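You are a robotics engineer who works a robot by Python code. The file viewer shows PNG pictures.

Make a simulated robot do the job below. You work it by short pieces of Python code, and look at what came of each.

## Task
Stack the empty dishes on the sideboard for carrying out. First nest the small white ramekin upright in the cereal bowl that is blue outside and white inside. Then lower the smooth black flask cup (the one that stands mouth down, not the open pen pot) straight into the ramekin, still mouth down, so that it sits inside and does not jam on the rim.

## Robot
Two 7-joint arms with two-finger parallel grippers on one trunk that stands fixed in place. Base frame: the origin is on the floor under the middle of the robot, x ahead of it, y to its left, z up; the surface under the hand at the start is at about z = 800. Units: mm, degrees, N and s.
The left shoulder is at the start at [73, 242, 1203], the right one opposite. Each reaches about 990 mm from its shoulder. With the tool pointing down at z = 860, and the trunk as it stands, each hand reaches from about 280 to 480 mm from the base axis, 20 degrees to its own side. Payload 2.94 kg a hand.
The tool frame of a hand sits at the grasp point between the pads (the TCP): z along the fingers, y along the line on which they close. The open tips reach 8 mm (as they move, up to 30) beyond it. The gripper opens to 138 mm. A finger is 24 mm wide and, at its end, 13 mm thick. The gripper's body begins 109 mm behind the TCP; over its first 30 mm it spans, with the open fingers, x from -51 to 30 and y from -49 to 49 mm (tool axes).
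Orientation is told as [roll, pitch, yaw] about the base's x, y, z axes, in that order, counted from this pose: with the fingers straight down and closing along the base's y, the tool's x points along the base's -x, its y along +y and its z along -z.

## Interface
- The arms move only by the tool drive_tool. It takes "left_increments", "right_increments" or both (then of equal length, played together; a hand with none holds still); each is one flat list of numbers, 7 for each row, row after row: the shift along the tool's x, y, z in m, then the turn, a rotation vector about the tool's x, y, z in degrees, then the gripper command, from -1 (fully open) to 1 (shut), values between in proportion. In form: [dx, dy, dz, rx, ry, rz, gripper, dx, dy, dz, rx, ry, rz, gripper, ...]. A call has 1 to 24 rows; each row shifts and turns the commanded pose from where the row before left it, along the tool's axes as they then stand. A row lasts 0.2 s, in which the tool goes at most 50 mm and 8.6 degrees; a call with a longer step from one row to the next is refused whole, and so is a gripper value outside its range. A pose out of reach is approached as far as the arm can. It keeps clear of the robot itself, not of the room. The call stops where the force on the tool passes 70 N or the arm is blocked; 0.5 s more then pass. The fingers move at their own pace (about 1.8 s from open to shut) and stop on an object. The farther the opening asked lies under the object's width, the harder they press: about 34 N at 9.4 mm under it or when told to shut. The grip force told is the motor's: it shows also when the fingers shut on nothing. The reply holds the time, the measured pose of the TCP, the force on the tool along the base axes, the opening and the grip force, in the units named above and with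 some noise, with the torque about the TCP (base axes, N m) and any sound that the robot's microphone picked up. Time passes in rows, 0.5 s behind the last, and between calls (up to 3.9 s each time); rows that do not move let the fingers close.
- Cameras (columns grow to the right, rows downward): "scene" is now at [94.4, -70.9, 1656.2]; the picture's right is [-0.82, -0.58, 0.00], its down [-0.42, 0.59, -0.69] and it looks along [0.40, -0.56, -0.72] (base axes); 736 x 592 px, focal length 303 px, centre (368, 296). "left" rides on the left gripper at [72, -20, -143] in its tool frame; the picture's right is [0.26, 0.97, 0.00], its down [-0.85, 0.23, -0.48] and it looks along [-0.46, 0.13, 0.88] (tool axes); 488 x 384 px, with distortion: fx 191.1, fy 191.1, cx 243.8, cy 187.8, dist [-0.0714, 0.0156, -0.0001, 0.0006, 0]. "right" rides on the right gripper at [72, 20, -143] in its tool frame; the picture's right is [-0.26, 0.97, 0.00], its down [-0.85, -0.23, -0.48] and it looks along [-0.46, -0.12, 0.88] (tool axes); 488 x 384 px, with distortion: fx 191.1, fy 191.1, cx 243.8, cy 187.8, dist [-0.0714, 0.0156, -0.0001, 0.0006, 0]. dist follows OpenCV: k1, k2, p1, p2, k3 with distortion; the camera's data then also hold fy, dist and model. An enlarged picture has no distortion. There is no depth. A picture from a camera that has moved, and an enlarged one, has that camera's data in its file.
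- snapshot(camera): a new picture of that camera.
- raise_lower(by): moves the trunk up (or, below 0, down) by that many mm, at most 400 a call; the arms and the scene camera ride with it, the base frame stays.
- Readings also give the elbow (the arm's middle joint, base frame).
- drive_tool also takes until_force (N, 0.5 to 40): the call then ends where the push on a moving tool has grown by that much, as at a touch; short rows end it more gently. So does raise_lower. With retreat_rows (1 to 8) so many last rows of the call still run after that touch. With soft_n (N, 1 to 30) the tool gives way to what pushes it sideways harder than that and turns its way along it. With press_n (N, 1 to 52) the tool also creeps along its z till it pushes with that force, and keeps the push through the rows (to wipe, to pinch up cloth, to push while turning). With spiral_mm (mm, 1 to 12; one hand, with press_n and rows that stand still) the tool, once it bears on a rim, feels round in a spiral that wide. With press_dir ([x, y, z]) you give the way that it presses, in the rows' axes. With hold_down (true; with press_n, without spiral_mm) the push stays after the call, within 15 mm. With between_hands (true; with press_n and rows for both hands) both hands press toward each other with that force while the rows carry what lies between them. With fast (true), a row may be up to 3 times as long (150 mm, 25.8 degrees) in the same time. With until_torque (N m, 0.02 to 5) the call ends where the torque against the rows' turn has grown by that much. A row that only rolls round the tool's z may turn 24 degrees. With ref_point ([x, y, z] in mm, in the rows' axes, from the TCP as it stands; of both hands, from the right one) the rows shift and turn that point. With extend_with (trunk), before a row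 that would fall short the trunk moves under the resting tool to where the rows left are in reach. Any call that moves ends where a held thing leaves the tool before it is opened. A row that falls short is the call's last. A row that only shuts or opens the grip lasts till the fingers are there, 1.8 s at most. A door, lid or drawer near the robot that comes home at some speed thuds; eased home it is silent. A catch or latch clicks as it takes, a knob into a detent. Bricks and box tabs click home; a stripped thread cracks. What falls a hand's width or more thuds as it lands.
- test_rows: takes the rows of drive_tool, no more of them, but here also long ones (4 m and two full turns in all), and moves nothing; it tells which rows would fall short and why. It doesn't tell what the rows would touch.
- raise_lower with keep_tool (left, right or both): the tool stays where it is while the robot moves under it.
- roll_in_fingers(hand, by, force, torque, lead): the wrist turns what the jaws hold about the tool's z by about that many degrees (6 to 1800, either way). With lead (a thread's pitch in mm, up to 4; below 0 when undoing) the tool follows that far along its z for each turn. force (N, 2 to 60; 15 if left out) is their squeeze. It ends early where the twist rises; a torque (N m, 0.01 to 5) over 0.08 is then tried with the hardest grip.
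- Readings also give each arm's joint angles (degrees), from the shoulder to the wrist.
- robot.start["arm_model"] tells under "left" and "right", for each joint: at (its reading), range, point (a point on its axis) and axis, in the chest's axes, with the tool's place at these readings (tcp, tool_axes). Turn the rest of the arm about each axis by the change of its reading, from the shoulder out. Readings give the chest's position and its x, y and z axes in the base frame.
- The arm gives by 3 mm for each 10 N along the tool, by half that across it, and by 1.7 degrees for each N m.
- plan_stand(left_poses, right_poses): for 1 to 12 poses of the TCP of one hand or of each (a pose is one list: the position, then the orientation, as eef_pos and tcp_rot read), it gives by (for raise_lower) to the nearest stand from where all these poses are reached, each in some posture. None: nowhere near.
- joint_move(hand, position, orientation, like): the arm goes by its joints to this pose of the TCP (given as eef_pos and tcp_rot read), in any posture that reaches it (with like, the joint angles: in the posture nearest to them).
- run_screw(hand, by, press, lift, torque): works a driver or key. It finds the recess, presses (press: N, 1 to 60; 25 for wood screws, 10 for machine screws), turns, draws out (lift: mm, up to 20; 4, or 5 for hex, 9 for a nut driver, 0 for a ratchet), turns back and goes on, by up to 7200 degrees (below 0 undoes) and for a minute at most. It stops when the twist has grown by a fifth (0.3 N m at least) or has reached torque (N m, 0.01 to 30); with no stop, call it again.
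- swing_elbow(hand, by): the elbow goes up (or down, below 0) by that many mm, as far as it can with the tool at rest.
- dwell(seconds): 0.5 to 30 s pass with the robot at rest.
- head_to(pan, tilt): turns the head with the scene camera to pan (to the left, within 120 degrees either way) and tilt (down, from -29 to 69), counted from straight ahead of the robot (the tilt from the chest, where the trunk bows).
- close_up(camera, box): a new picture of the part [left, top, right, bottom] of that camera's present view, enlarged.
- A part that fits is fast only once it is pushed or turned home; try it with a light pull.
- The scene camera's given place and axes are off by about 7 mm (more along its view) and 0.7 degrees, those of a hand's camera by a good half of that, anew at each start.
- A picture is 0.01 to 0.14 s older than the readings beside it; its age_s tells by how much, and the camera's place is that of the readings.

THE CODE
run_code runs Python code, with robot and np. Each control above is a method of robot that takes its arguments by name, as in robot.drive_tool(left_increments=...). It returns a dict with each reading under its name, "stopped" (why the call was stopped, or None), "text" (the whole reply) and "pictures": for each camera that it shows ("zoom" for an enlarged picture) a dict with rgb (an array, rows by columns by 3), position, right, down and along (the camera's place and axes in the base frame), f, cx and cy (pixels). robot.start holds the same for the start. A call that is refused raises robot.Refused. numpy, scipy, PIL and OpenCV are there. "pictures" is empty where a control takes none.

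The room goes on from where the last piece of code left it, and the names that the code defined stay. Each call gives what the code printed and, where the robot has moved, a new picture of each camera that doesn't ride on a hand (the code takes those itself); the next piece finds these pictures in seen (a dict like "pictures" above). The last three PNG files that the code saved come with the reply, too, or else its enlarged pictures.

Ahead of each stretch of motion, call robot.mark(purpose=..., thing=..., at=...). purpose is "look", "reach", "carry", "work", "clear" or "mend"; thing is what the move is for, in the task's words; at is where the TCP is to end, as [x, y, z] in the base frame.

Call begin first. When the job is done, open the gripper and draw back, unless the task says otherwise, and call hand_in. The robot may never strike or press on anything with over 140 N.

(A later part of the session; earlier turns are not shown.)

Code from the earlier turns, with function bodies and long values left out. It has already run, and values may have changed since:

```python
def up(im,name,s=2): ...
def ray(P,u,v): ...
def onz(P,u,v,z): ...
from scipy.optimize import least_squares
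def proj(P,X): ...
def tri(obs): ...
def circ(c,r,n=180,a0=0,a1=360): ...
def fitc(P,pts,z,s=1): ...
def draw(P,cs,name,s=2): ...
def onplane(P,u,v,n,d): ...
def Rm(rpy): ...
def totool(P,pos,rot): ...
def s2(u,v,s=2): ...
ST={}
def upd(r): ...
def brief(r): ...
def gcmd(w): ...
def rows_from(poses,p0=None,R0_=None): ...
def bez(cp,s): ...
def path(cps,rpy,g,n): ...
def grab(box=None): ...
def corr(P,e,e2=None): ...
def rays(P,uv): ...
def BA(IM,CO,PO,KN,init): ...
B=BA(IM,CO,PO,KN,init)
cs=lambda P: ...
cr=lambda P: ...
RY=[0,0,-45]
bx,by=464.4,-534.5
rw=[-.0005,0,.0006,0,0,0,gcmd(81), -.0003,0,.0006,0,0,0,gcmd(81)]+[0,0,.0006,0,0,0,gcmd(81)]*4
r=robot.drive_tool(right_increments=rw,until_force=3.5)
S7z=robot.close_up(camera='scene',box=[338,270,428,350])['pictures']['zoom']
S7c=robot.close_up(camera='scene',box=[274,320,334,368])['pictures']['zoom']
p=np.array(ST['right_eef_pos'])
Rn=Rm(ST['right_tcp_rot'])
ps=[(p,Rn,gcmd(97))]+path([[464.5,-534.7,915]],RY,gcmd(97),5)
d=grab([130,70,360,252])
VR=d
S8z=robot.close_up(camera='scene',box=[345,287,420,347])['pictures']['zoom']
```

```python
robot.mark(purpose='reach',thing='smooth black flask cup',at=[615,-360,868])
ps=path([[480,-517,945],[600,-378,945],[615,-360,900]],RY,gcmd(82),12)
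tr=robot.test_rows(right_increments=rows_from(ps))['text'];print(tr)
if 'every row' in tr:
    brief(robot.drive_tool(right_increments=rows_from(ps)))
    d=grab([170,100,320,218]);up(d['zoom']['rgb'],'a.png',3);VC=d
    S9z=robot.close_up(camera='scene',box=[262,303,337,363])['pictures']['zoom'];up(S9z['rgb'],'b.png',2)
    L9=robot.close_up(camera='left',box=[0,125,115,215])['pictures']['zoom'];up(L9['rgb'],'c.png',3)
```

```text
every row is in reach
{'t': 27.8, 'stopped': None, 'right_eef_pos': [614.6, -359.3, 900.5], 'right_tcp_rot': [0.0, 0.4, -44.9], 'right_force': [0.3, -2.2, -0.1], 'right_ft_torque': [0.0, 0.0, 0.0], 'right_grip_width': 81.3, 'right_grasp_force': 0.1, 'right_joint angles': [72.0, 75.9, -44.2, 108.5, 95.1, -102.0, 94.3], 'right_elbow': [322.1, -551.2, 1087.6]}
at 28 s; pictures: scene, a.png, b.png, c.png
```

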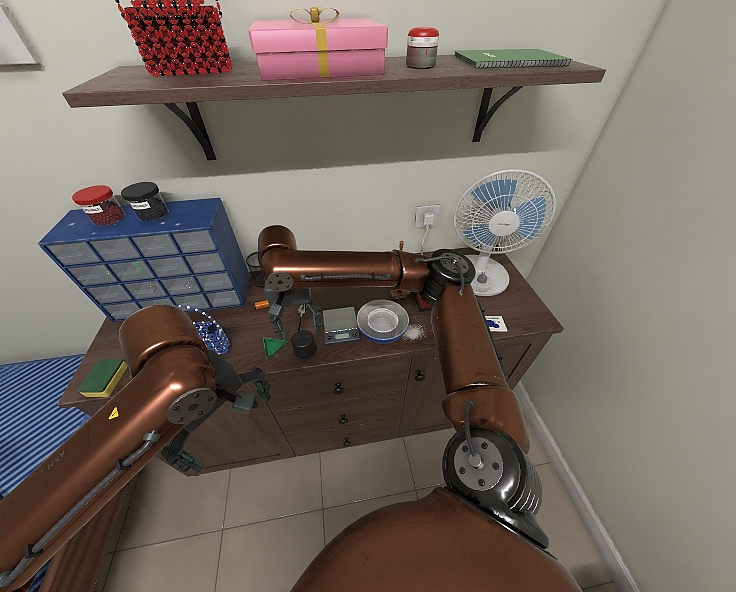

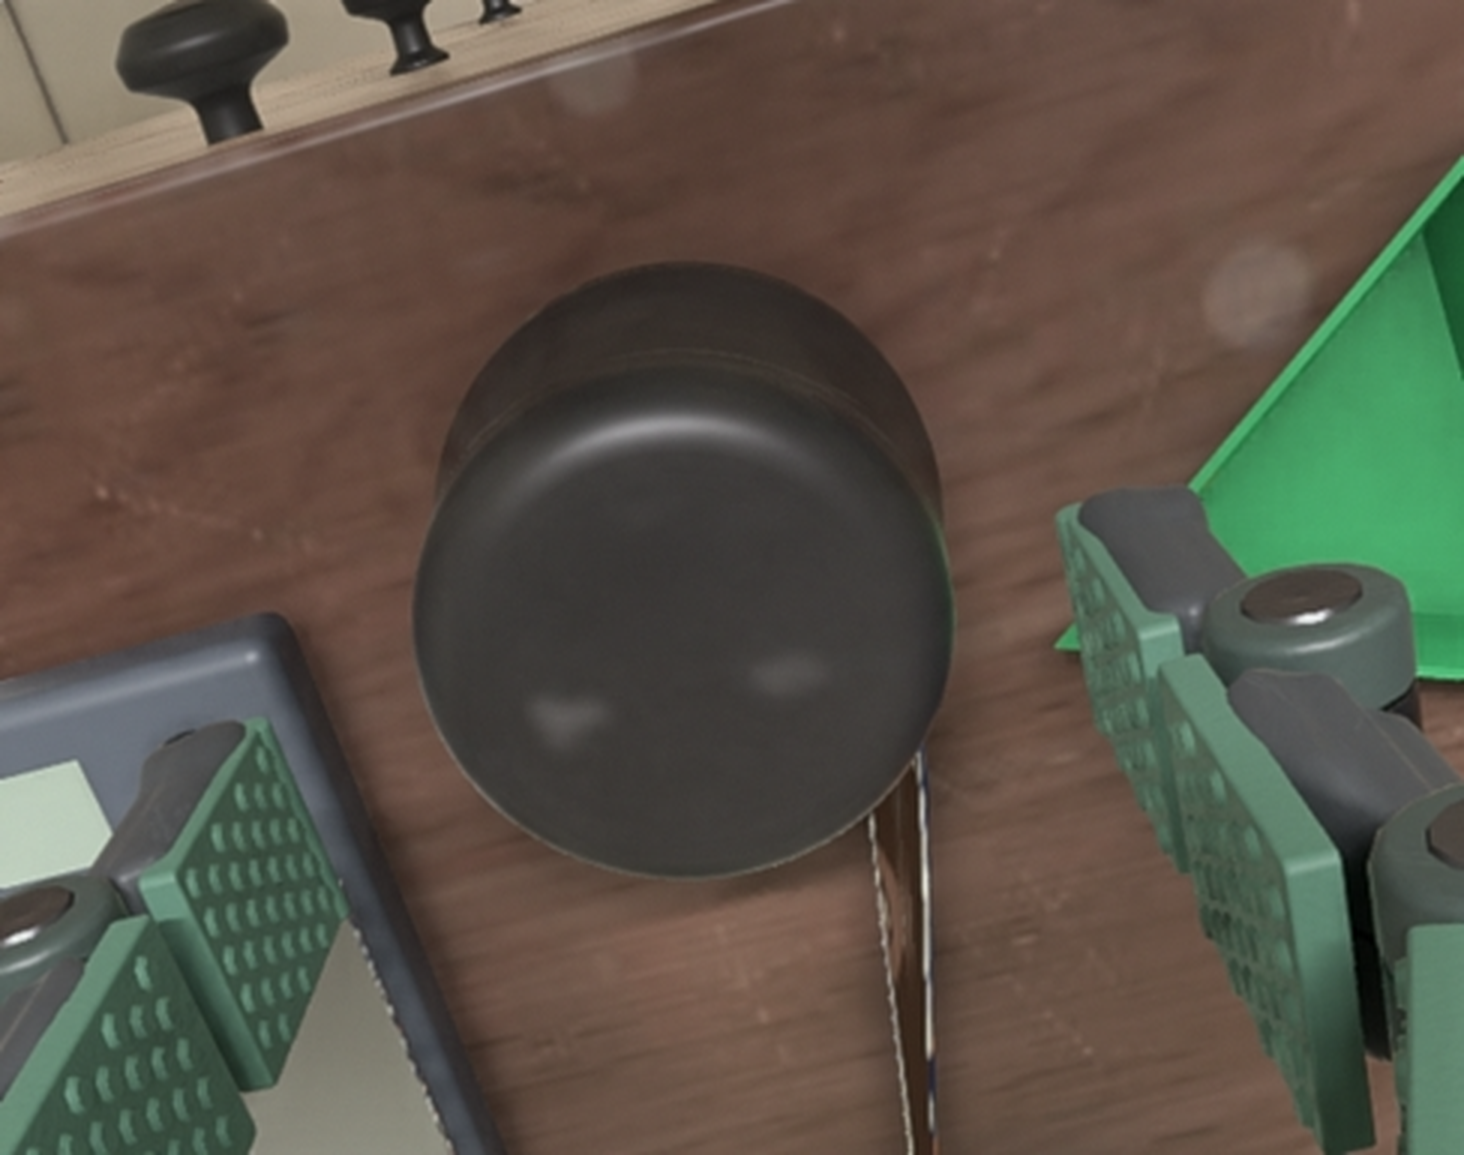

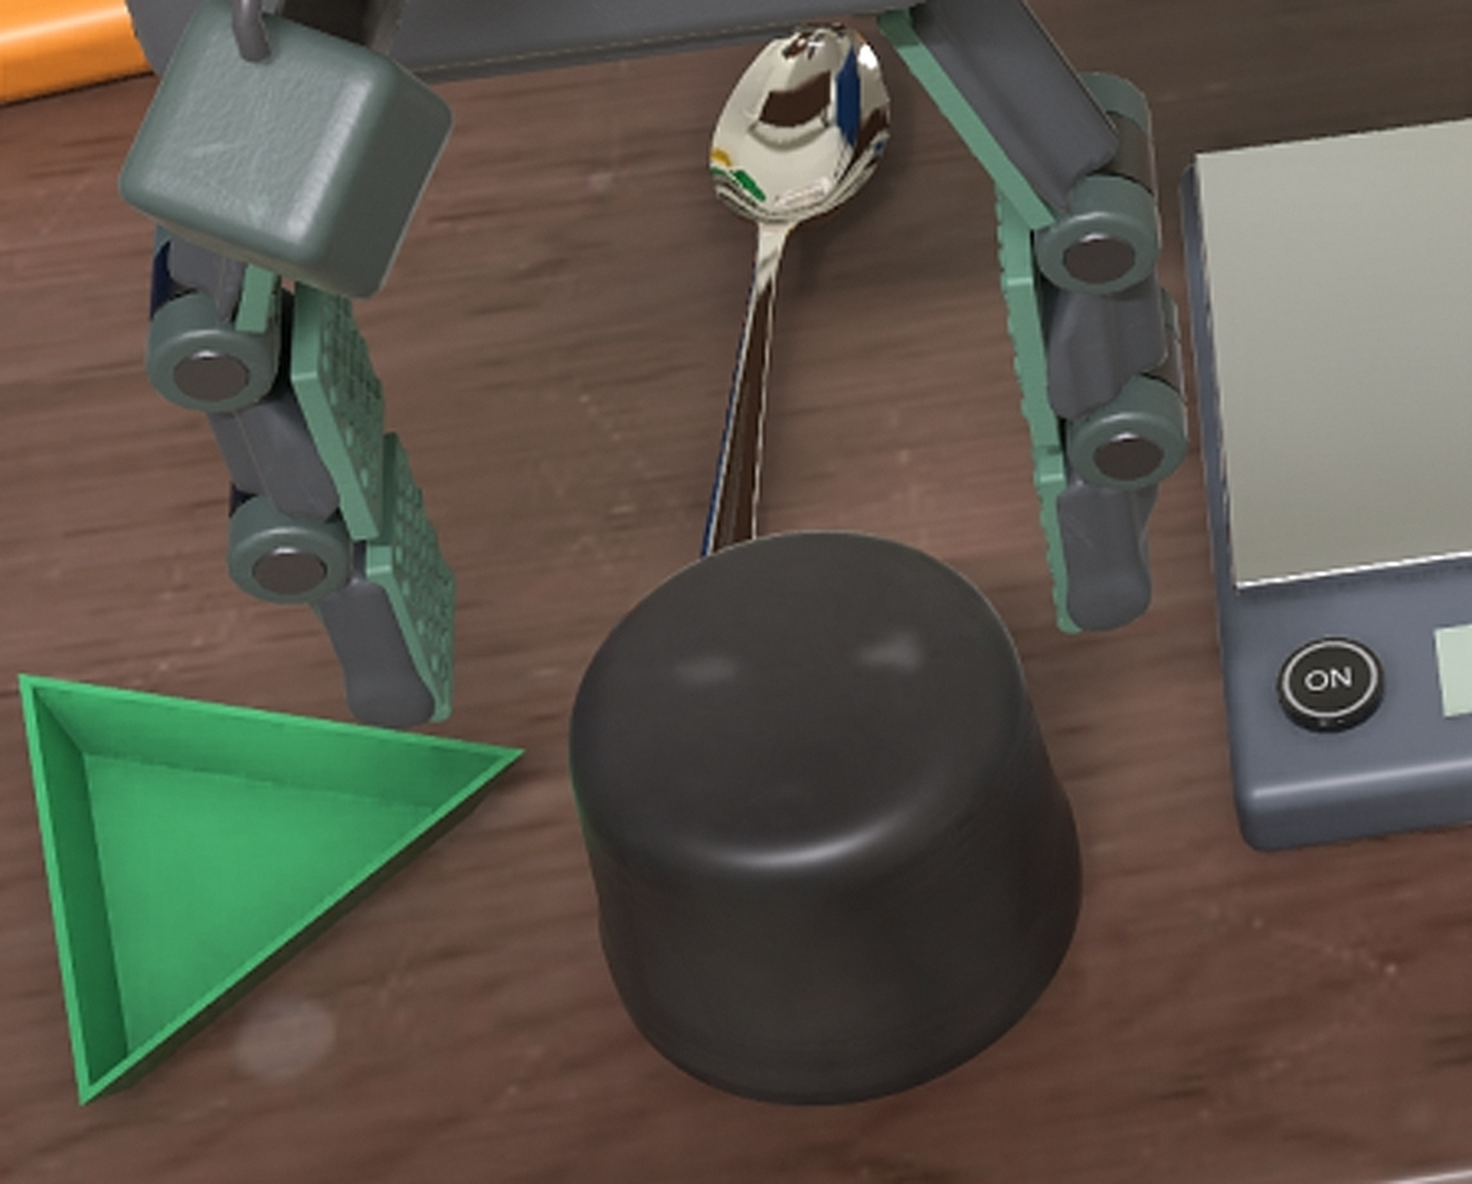

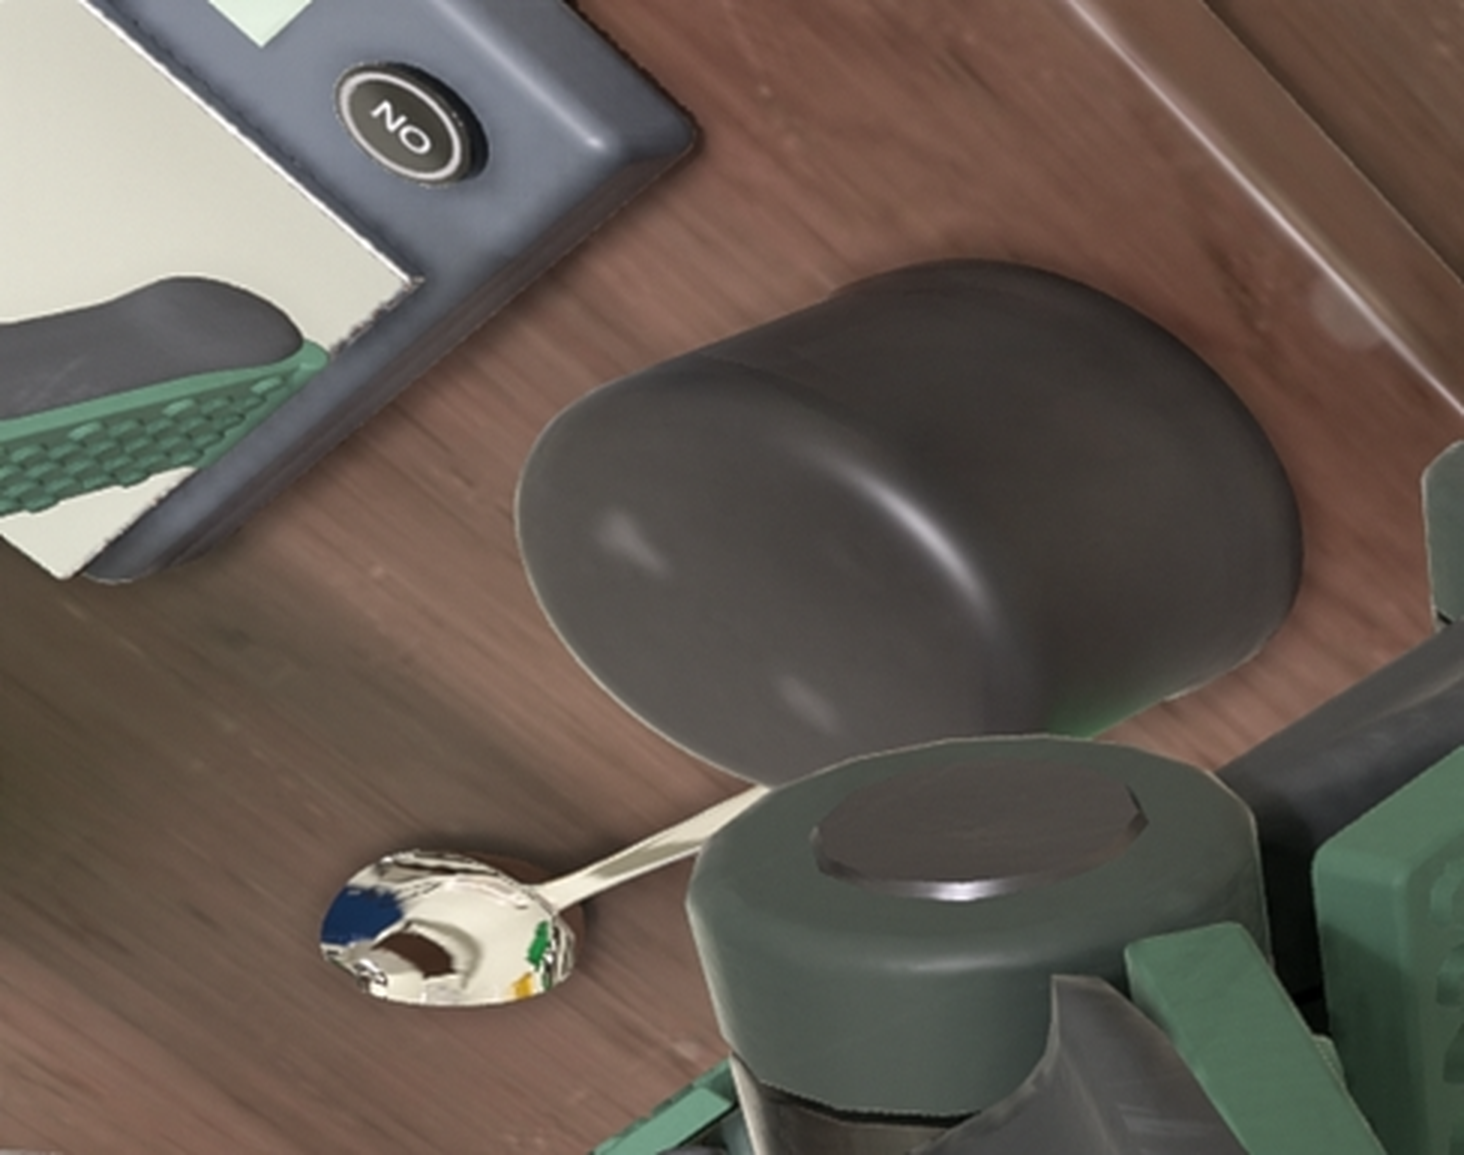

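```python
Ps=cs(S9z);Pr=cr(VC['zoom'])
T=lambda a,b:tri([(Ps,(a[0]+.5)/2,(a[1]+.5)/2),(Pr,(b[0]+.5)/3,(b[1]+.5)/3)])
m1=T((897,652),(567,718));m2=T((707,669),(789,674));print('marks',m1,m2)
print('table spot',T((283,1037),(1256,295)),'tray',T((524,750),(1056,647)))
t1=T((448,720),(1055,513));t2=T((1058,631),(268,716));print('tips',t1,t2,VC['pos'])
# body of revolution fitted to the outlines
sil={'s':(cs(S7c),2,[(465,780),(510,870),(600,937),(730,962),(860,935),(980,855),(1045,755),(1061,680),(1050,605),(1022,530),(1000,460),(978,392),(940,330),(850,268),(735,243),(620,262),(520,320),(445,410),(418,510),(428,580),(445,650),(455,720)]),
'r':(Pr,3,[(690,261),(580,285),(490,360),(445,450),(432,520),(413,620),(440,735),(520,828),(620,872),(690,879),(790,860),(880,800),(940,700),(955,620),(943,520),(925,430),(870,345),(790,285)]),
'l':(L9,3,[(770,785),(680,745),(600,680),(540,595),(515,505),(530,450),(565,410),(620,378),(700,348),(780,318),(830,295),(900,266),(970,258),(1060,275),(1160,330),(1250,420),(1296,510),(1303,560),(1285,620),(1245,662),(1180,695),(1110,728)])}
lp=[(m1[0],(628,540)),(m2[0],(805,702)),(B['ON'],(402,127)),(B['pc2'],(64,578))]
def prof(p):
    x,y,H,r0,r1,r2,fr=p[:7];z0=798
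    a=np.linspace(0,np.pi/2,25)
    zz=np.r_[np.linspace(z0,z0+H-fr,80),z0+H-fr+fr*np.sin(a)]
    rr=np.r_[np.interp(zz[:80],[z0,z0+3,z0+15,z0+H-fr],[r0,r0,r1,r2]),r2-fr+fr*np.cos(a)]
    return zz,rr
def fs(p):
    zz,rr=prof(p);res=[]
    for k,(P,s,uv) in sil.items():
        if k=='l':P=corr(P,p[7:13])
        if k=='s':P=corr(P,np.r_[p[13:15],0,0,0,0])
        d=rays(P,(np.array(uv)+.5)/s);tt=(zz[None]-P['position'][2])/d[:,2:3]
        e=np.hypot(P['position'][0]+tt*d[:,0:1]-p[0],P['position'][1]+tt*d[:,1:2]-p[1])-rr
        res+=list(e.min(1)/.25)
    P=corr(L9,p[7:13])
    for X,uv in lp: res+=list(np.cross(X-P['position'],rays(P,(np.array(uv)+.5)/3)[0])/.7)
    return np.r_[res,p[7:13]/[2.5,2.5,3,.3,.3,.3],p[13:15]/.7]
o=least_squares(fs,np.r_[615,-360,50,34.6,33.5,32,6,np.zeros(8)]);print(o.x.round(2),np.abs(o.fun).mean());CUP=o.x
# ramekin now
Pr8=cr(VR['zoom']);Ps8=cs(S8z)
for z in(858,859.3,861):
    print(z,fitc(Pr8,[(461,578),(490,690),(570,775),(710,814),(840,775),(920,695),(951,580),(930,485),(485,475)],z,3),fitc(Ps8,[(435,660),(470,548),(580,455),(735,420),(890,452),(1010,545),(1053,670)],z,2))
for z in(820,821.5,823):
    print(z,fitc(Pr8,[(531,520),(550,605),(615,675),(710,702),(810,675),(870,612),(893,530)],z,3),fitc(Ps8,[(510,712),(560,660),(640,623),(730,614),(830,632),(920,682),(975,748)],z,2))
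```

```text
marks (array([ 606.6, -373. ,  851. ]), [0.5, 0.5]) (array([ 625.8, -355. ,  852.2]), [0.4, 0.4])
table spot (array([ 664. , -295.8,  799.8]), [0.1, 0.1]) tray (array([ 665.9, -347.4,  809.3]), [0.3, 0.3])
tips (array([ 634.7, -320.2,  873. ]), [0.1, 0.1]) (array([ 576.8, -378.3,  873.5]), [0.3, 0.3]) [614.6, -359.3, 900.5]
[ 6.1478e+02 -3.5990e+02  5.1880e+01  3.4710e+01  3.3560e+01  3.1800e+01
  7.2000e+00 -5.3000e-01 -1.9800e+00  6.4700e+00  1.7000e-01 -3.0000e-02
  6.1000e-01  7.0000e-02  6.1000e-01] 0.6109726122084853
858 (array([ 463.6, -534.1,   45. ]), np.float64(0.16)) (array([ 465.2, -535.7,   44.9]), np.float64(0.14))
859.3 (array([ 463.4, -533.7,   44.7]), np.float64(0.16)) (array([ 464.7, -534.8,   44.8]), np.float64(0.14))
861 (array([ 463.1, -533.1,   44.3]), np.float64(0.16)) (array([ 464. , -533.6,   44.7]), np.float64(0.14))
820 (array([ 464.3, -533.8,   38.4]), np.float64(0.06)) (array([ 465.5, -535. ,   39.1]), np.float64(0.23))
821.5 (array([ 464.1, -533.4,   38.2]), np.float64(0.06)) (array([ 464.9, -534. ,   39. ]), np.float64(0.23))
823 (array([ 463.8, -532.9,   38. ]), np.float64(0.06)) (array([ 464.3, -533. ,   39. ]), np.float64(0.23))
at 28 s; pictures: none, as the robot has not moved
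```

```python
tgt=[614.8,-359.9,867.7]
brief(robot.drive_tool(right_increments=rows_from(path([tgt],RY,gcmd(82),6))))
d=grab([170,100,320,218])
P=cr(d['zoom']);uv=proj(P,circ([614.8,-359.9,850],22,24)).round().astype(int);vals=d['zoom']['rgb'][uv[:,1],uv[:,0]].astype(int)
still=np.all(np.abs(vals[:,0]-vals[:,2])<16);print('cup in place',still)
err=np.array(tgt)-ST['right_eef_pos'];print(err)
GC=gcmd(57)
if still and abs(err[2])<1.1 and np.hypot(*err[:2])<3:
    brief(robot.drive_tool(right_increments=[0,0,0,0,0,0,GC]*2))
    d=grab([170,100,320,218])
up(d['zoom']['rgb'],'a.png',3);VG=d
S10=robot.close_up(camera='scene',box=[262,303,337,363])['pictures']['zoom'];up(S10['rgb'],'b.png',2)
L10=robot.close_up(camera='left',box=[0,125,115,215])['pictures']['zoom'];up(L10['rgb'],'c.png',3)
```

```text
{'t': 29.4, 'stopped': None, 'right_eef_pos': [616.2, -360.7, 867.7], 'right_tcp_rot': [-0.1, -0.1, -45.0], 'right_force': [-0.4, 0.6, -0.4], 'right_ft_torque': [0.02, -0.01, 0.01], 'right_grip_width': 81.3, 'right_grasp_force': 0.0, 'right_joint angles': [69.0, 75.3, -45.3, 109.4, 92.0, -99.1, 94.3], 'right_elbow': [319.1, -556.2, 1067.6]}
cup in place True
[-1.4  0.8  0. ]
{'t': 30.5, 'stopped': None, 'right_eef_pos': [616.5, -360.9, 867.3], 'right_tcp_rot': [-0.2, 0.0, -45.0], 'right_force': [0.1, 0.4, 0.3], 'right_ft_torque': [0.02, 0.04, -0.03], 'right_grip_width': 67.5, 'right_grasp_force': 33.4, 'right_joint angles': [69.0, 75.3, -45.4, 109.3, 91.9, -99.1, 94.2], 'right_elbow': [319.1, -556.2, 1067.6]}
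at 31 s; pictures: scene, a.png, b.png, c.png
```

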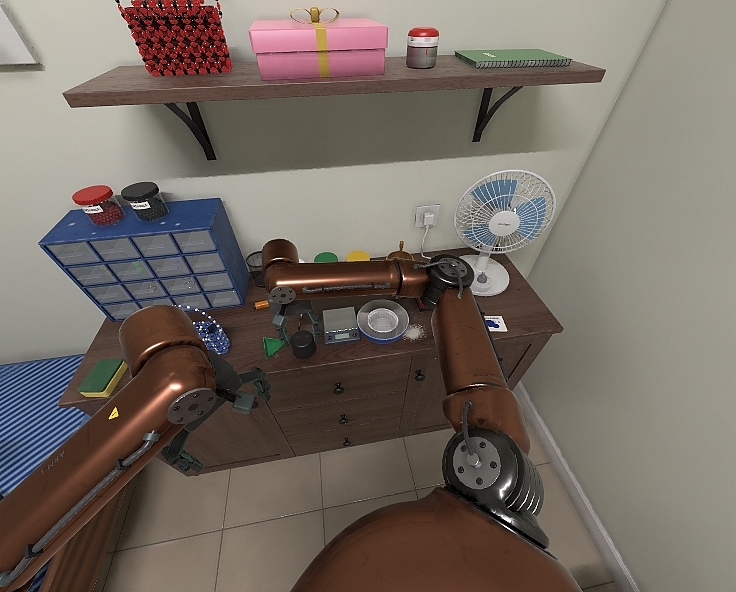

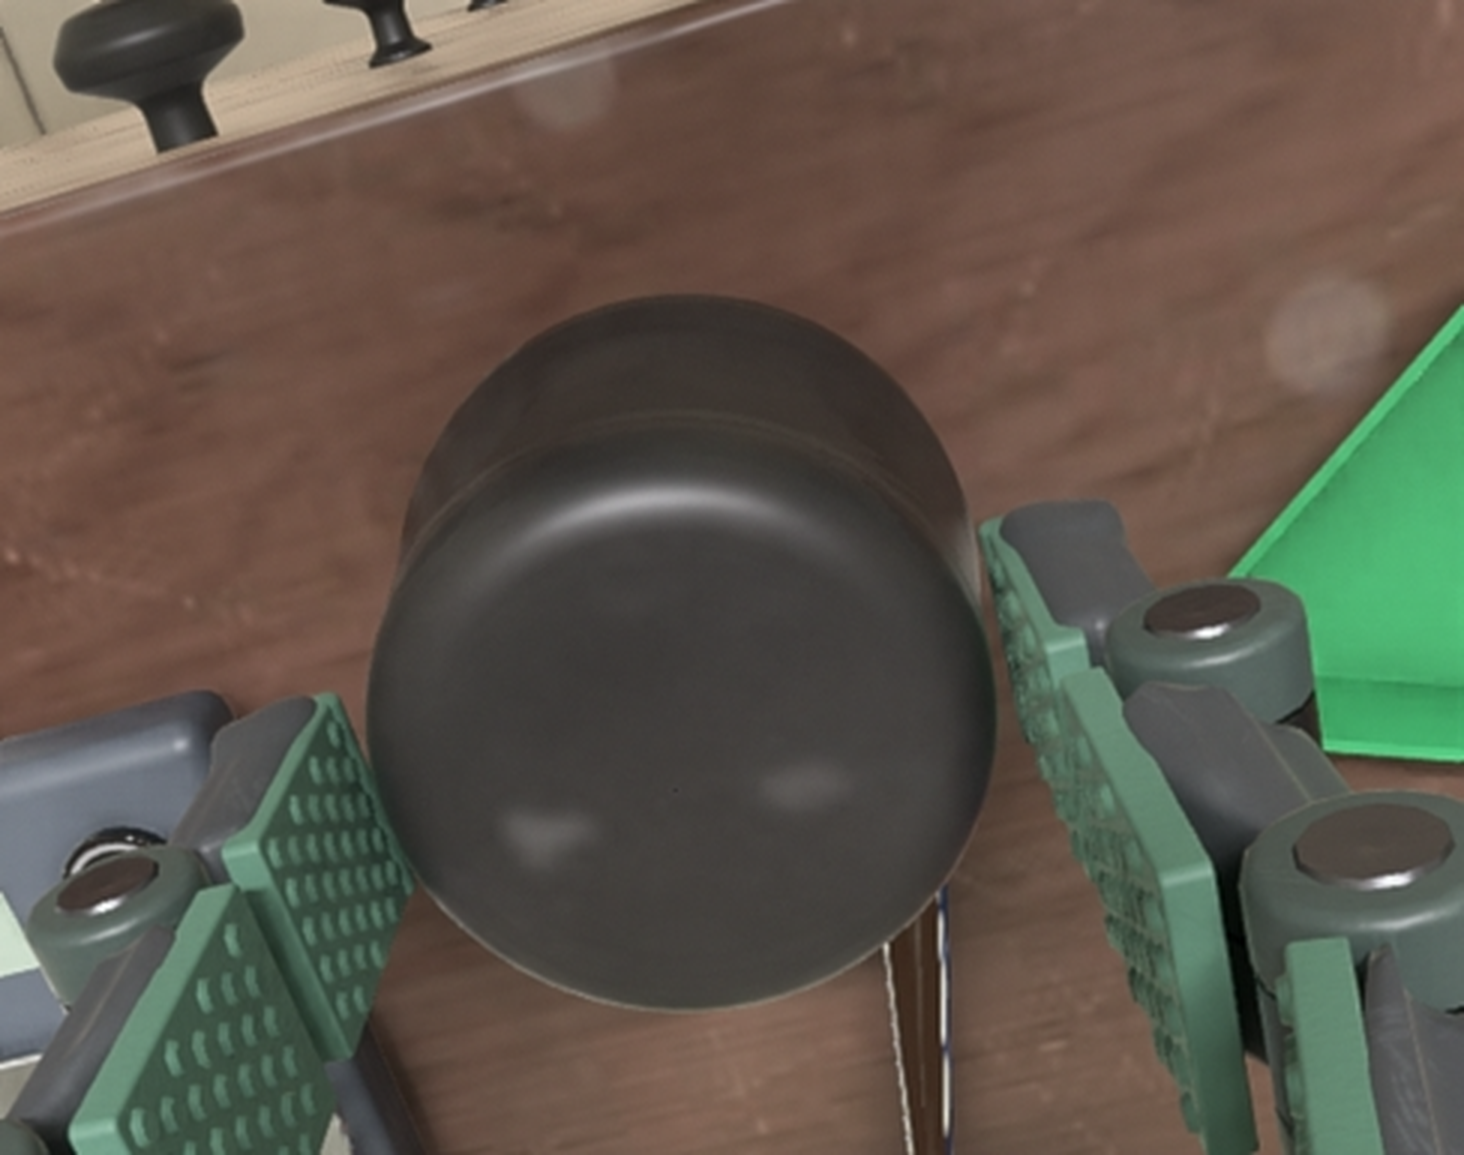

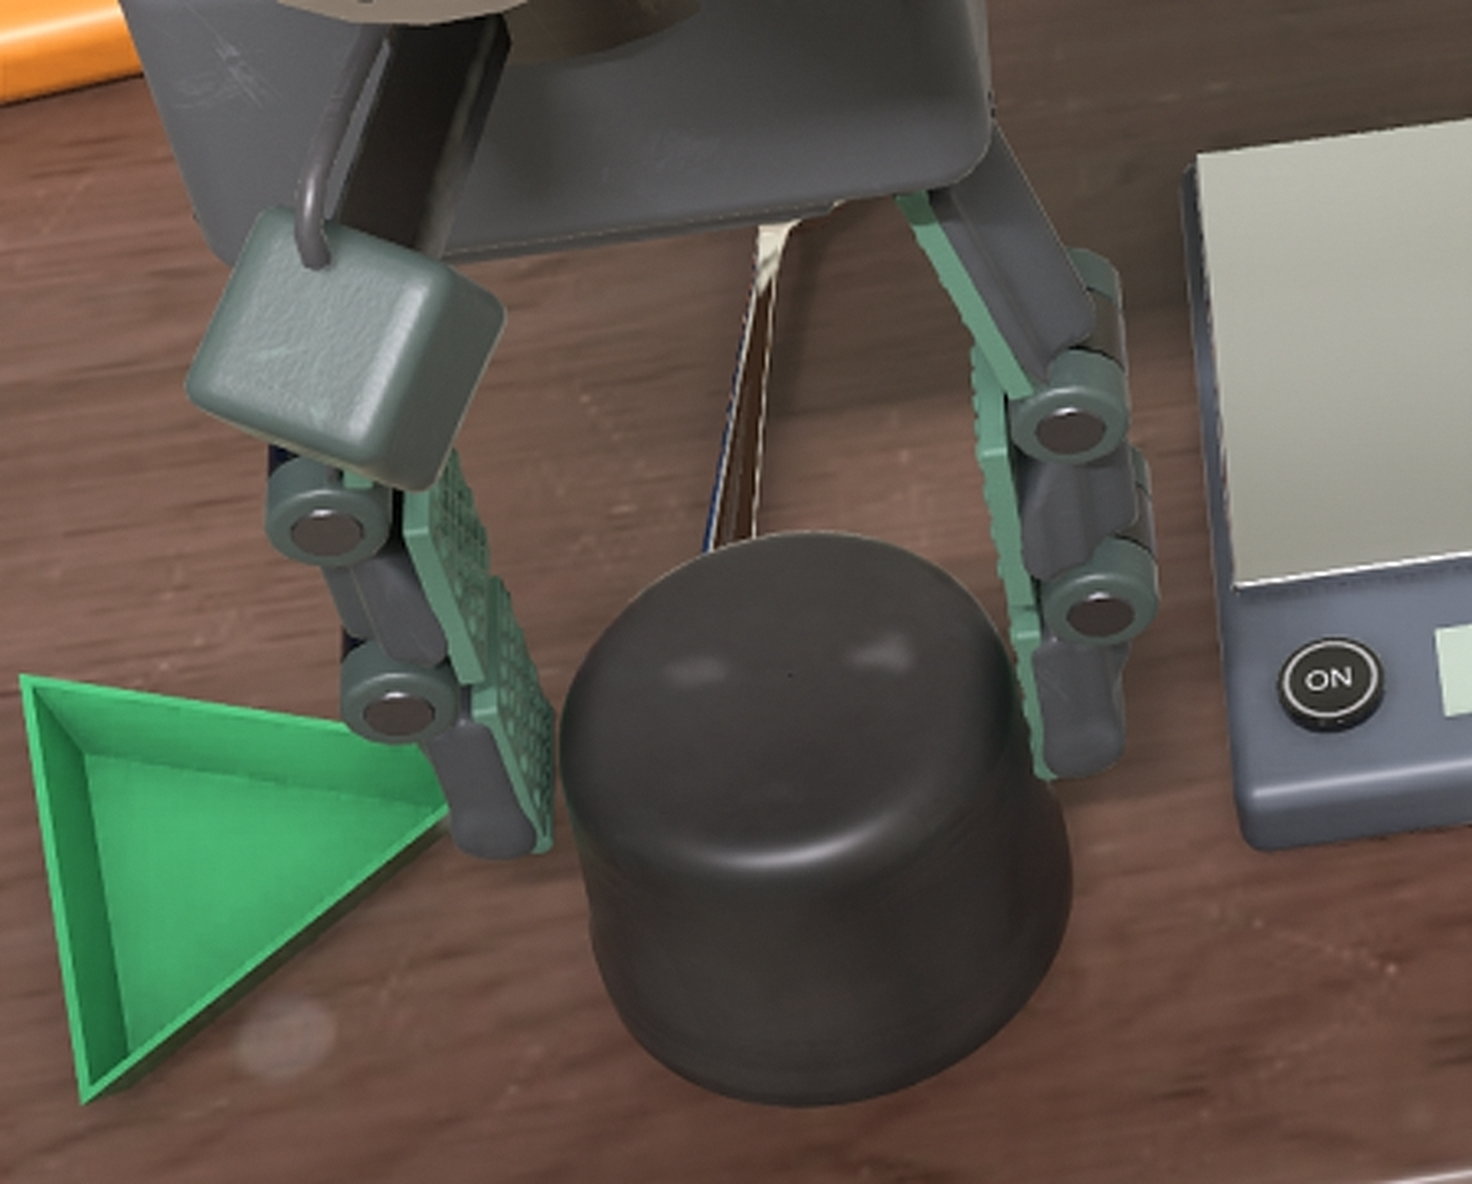

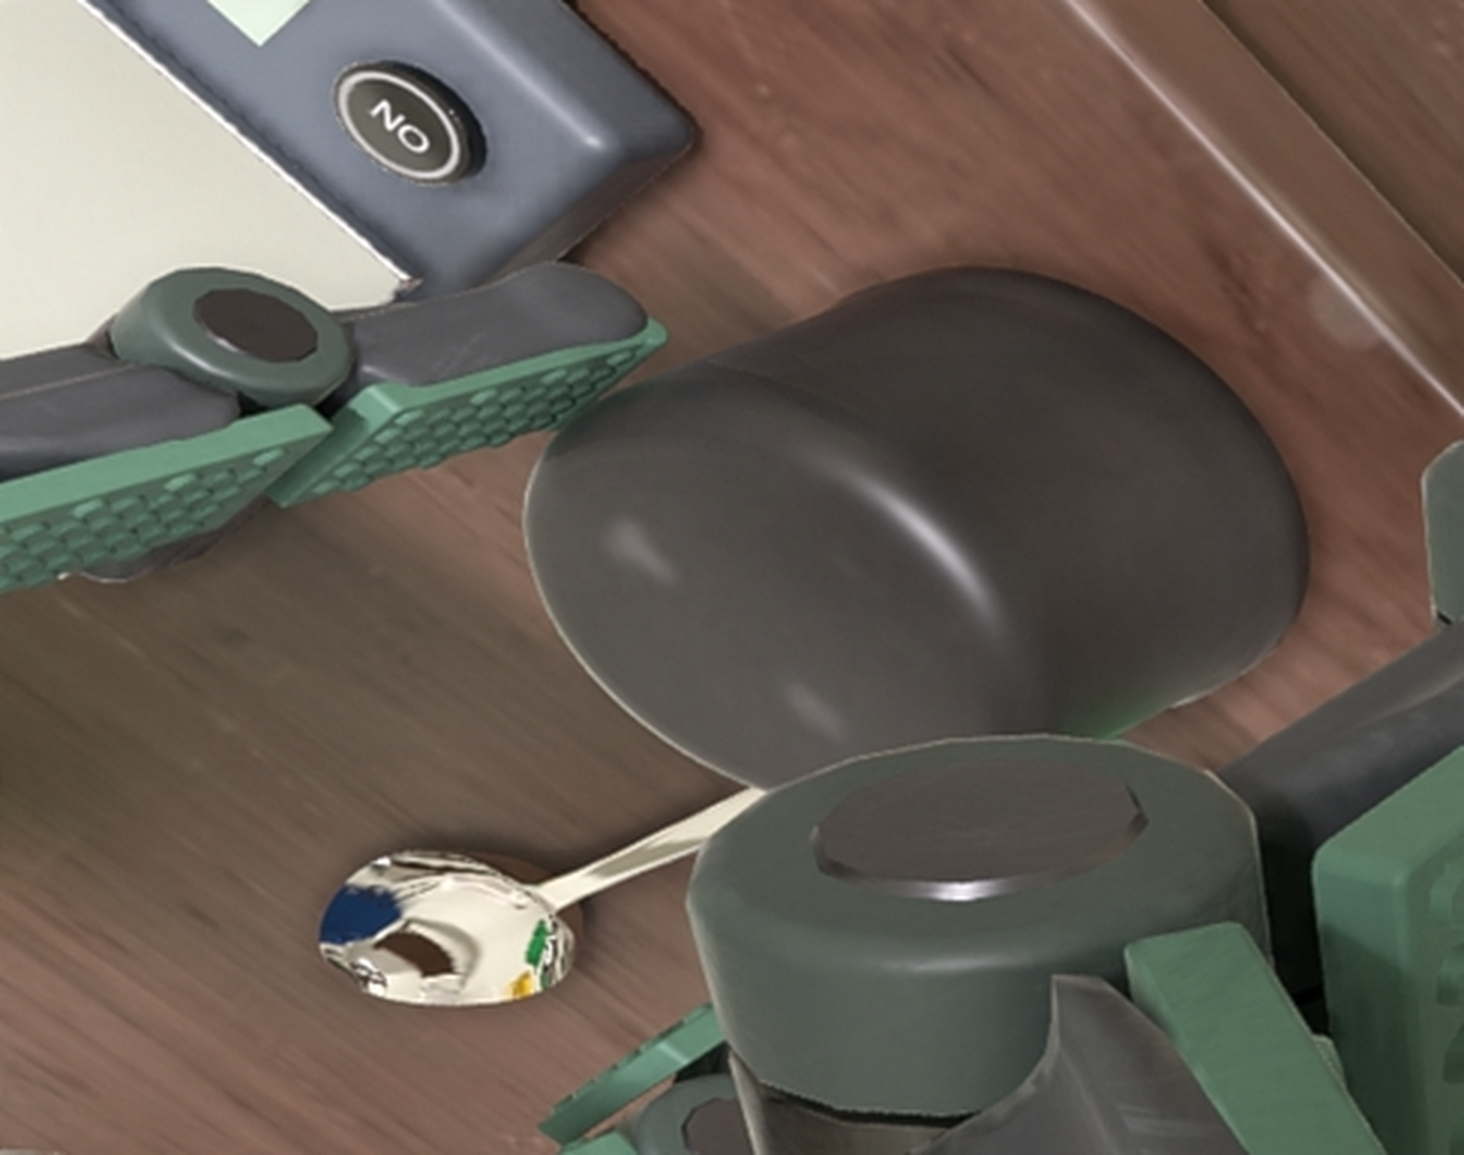

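```python
gx,gy=465,-535.8
robot.mark(purpose='carry',thing='smooth black flask cup',at=[gx,gy,891])
ps=path([[616.5,-360.9,985],[610,-368,980],[gx,gy,985],[gx,gy,990],[gx,gy,939]],RY,GC,18)
print([(round(float(np.hypot(q[0]-bx,q[1]-by))),round(float(q[2]-69.3-869))) for q,_,_ in ps])
tr=robot.test_rows(right_increments=rows_from(ps))['text'];print(tr)
if 'every row' in tr:
    brief(robot.drive_tool(right_increments=rows_from(ps)))
    d=grab([170,100,320,218]);up(d['zoom']['rgb'],'a.png',3);VH=d
    S11=robot.close_up(camera='scene',box=[345,287,420,347])['pictures']['zoom'];up(S11['rgb'],'b.png',2)
```

```text
[(231, -68), (231, -60), (230, -46), (229, -29), (224, -9), (212, 11), (191, 25), (166, 33), (139, 38), (112, 41), (85, 42), (60, 42), (36, 40), (16, 35), (3, 25), (1, 12), (1, 4), (1, 1)]
every row is in reach
{'t': 34.5, 'stopped': None, 'right_eef_pos': [464.6, -535.3, 939.2], 'right_tcp_rot': [-0.1, 0.0, -45.0], 'right_force': [1.0, 0.8, 0.6], 'right_ft_torque': [0.02, 0.03, 0.0], 'right_grip_width': 67.5, 'right_grasp_force': 34.2, 'right_joint angles': [63.2, 116.0, -47.9, 118.6, 112.6, -85.4, 69.6], 'right_elbow': [108.8, -590.3, 1214.0]}
at 35 s; pictures: scene, a.png, b.png
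```

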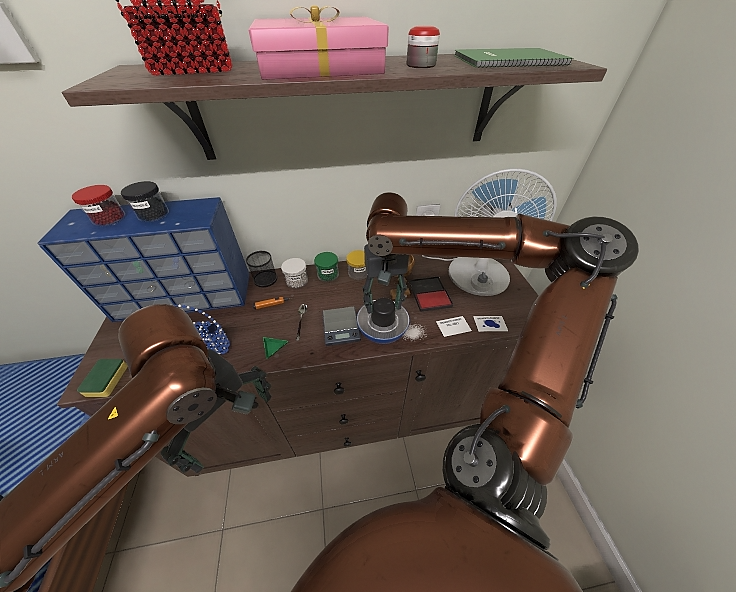

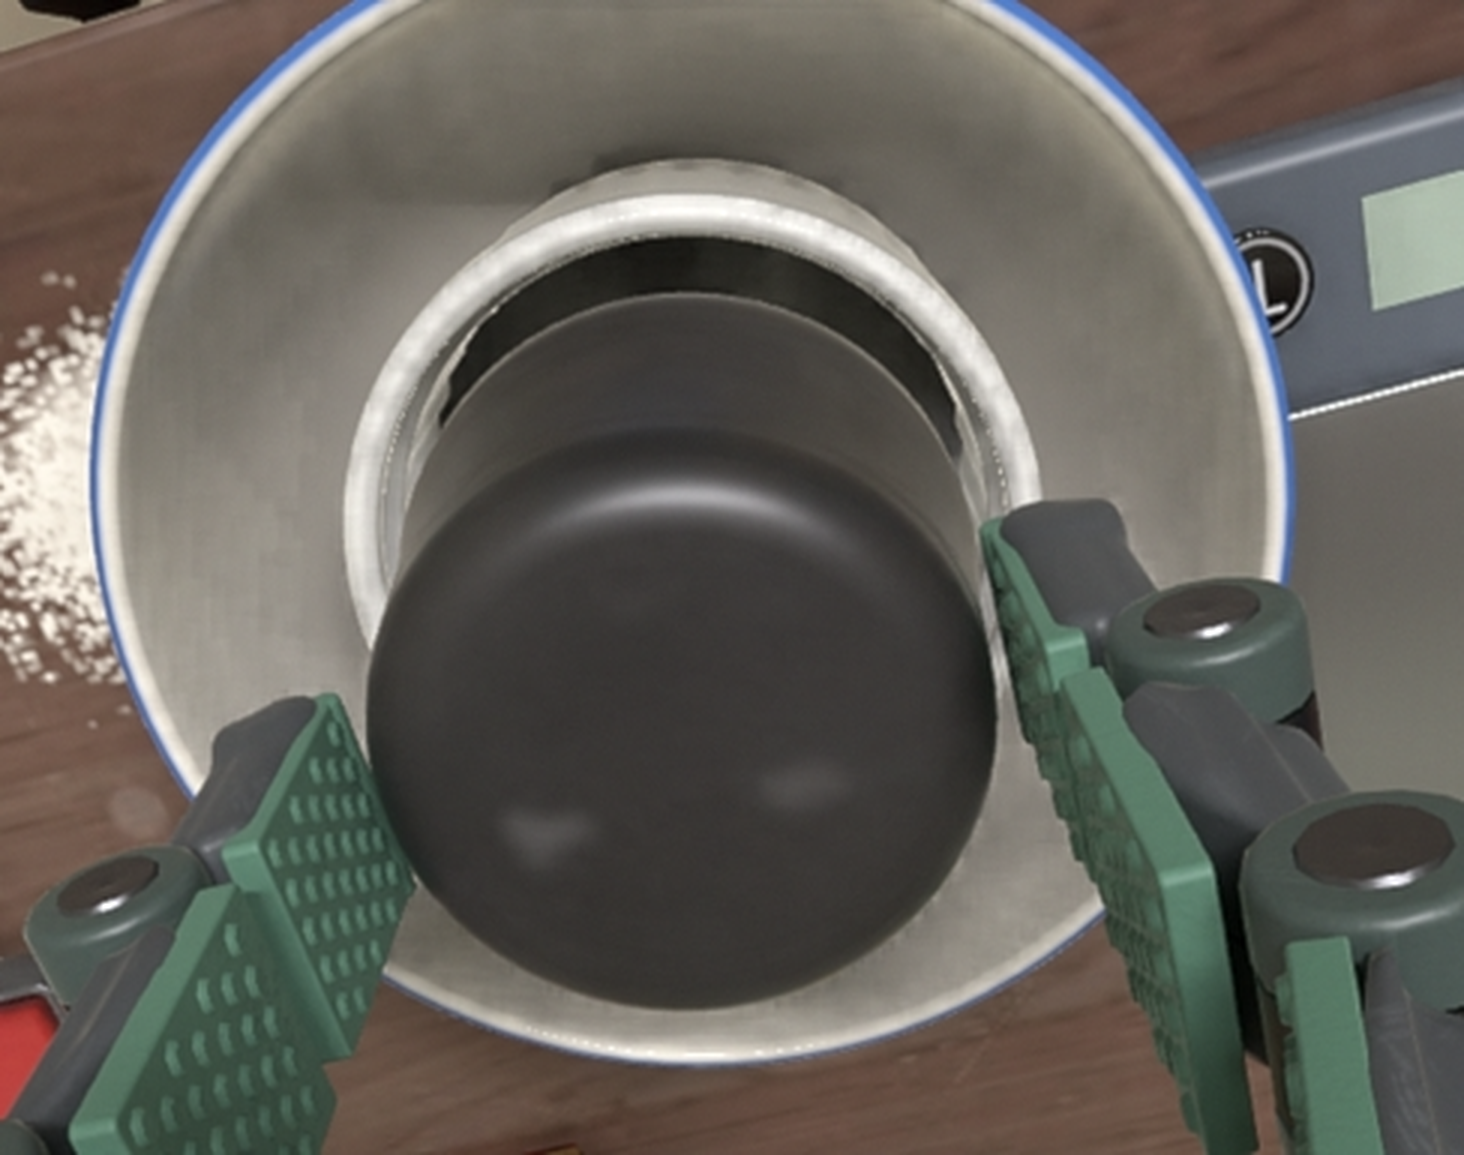

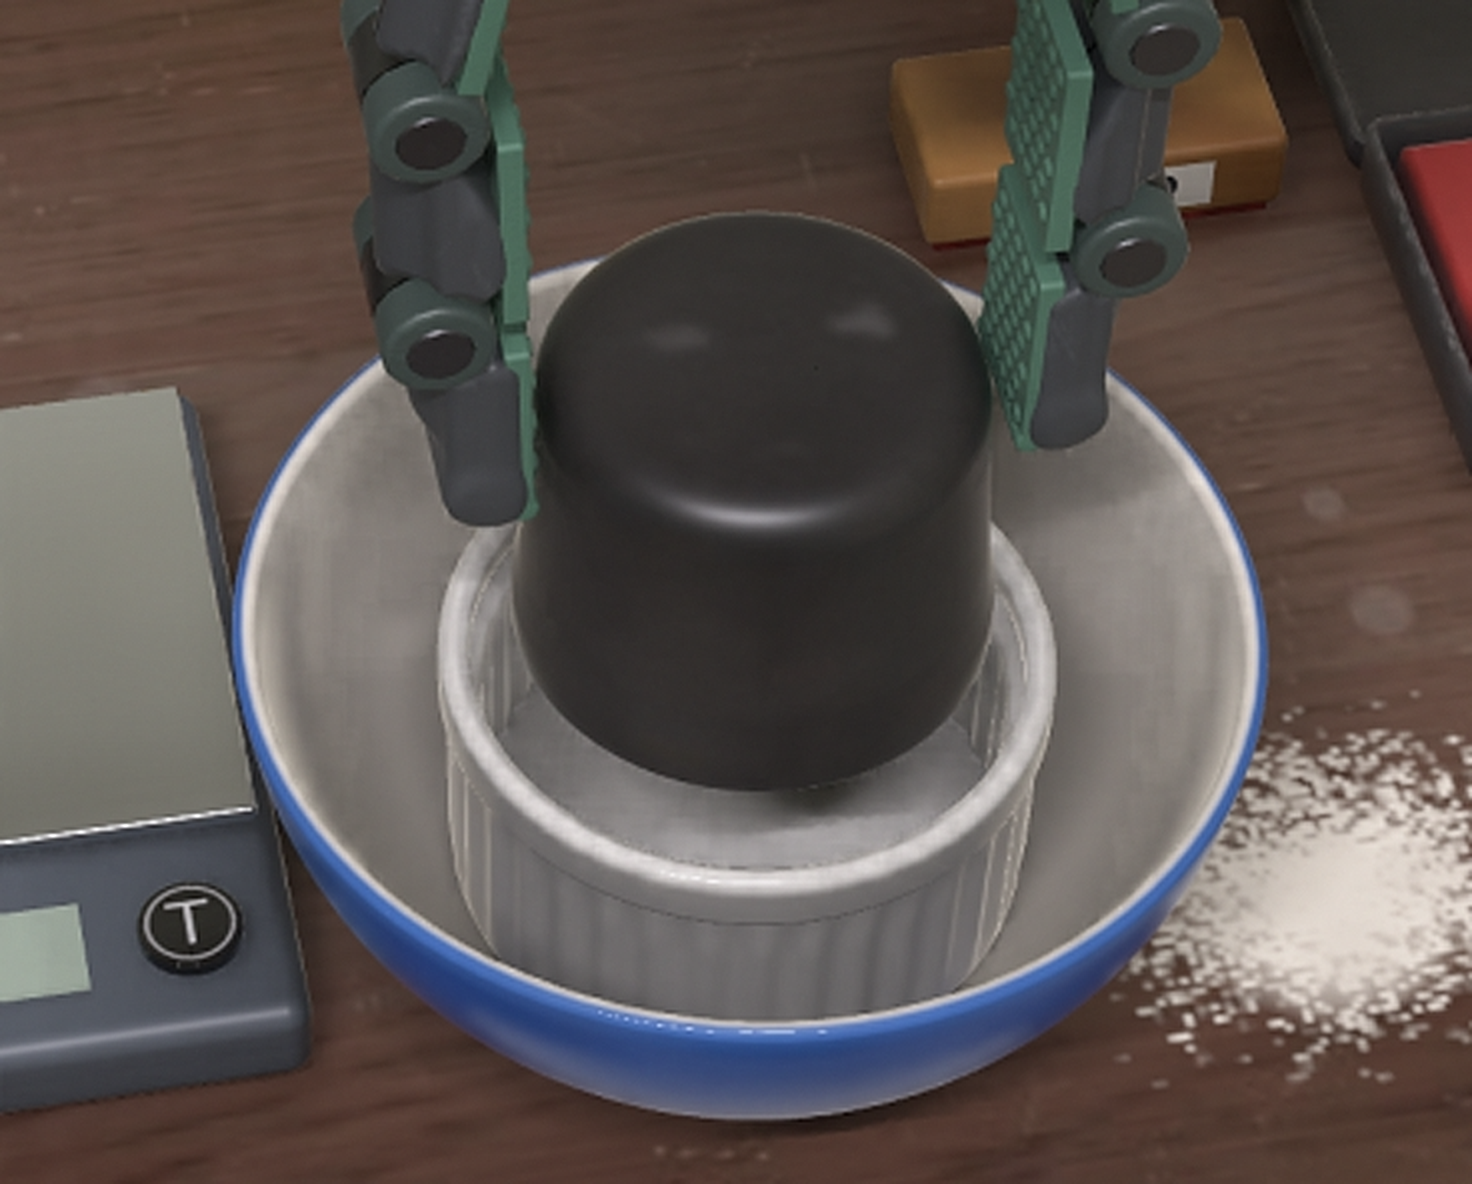

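```python
zc=799+939.2-867.3
Pr=cr(VH['zoom']);Ps=cs(S11)
print('hand cup',fitc(Pr,[(408,505),(440,430),(500,360),(590,308),(690,292),(790,313),(880,370),(945,455),(968,520)],zc,3))
print('hand ram out',fitc(Pr,[(368,645),(344,520),(362,410),(420,312),(975,335),(1020,415),(1041,495)],859.3,3))
print('hand ram in',fitc(Pr,[(500,305),(580,257),(690,235),(800,258),(890,312)],859.3,3))
print('scene cup',fitc(Ps,[(514,620),(545,695),(620,760),(750,792),(880,765),(960,695),(992,615)],zc,2))
print('scene ram out',fitc(Ps,[(438,660),(447,598),(473,545),(1000,532),(1040,595),(1057,670)],859.3,2))
print('scene ram in',fitc(Ps,[(468,680),(505,765),(600,840),(745,871),(890,843),(985,770),(1024,690)],860,2))
```

```text
hand cup (array([ 464. , -534.9,   35. ]), np.float64(0.12))
hand ram out (array([ 464.5, -534.8,   44.8]), np.float64(0.13))
hand ram in (array([ 463.3, -532.7,   37.1]), np.float64(0.06))
scene cup (array([ 464.1, -534.2,   34.3]), np.float64(0.21))
scene ram out (array([ 464.2, -533.9,   44.9]), np.float64(0.05))
scene ram in (array([ 465.1, -534.5,   40.8]), np.float64(0.2))
at 35 s; pictures: none, as the robot has not moved
```

```python
x,y,z=ST['right_eef_pos']
zs=[936,932,928,924,919,914,909,904,900,897,895,893,891.5,890,888.5,887,885.5]
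r=robot.drive_tool(right_increments=rows_from([([x+.2,y+.2,q],Rm(ST['right_tcp_rot']),GC) for q in zs]),until_force=2.5);brief(r)
d=grab([160,100,330,234]);up(d['zoom']['rgb'],'a.png',3)
S12=robot.close_up(camera='scene',box=[345,287,420,347])['pictures']['zoom'];up(S12['rgb'],'b.png',2)
```

```text
{'t': 38.2, 'stopped': "stopped in row 16 (right hand): the force on the tool changed by as much as was asked; the commanded pose now lies on the row's line, as far along as the tool got", 'right_eef_pos': [463.4, -534.2, 891.1], 'right_tcp_rot': [0.2, 0.0, -44.8], 'right_force': [0.8, 0.0, -0.2], 'right_ft_torque': [0.04, 0.03, -0.01], 'right_grip_width': 67.5, 'right_grasp_force': 34.2, 'right_joint angles': [59.2, 115.7, -51.4, 121.0, 109.2, -77.7, 70.0], 'right_elbow': [115.9, -592.8, 1207.8]}
at 38 s; pictures: scene, a.png, b.png
```

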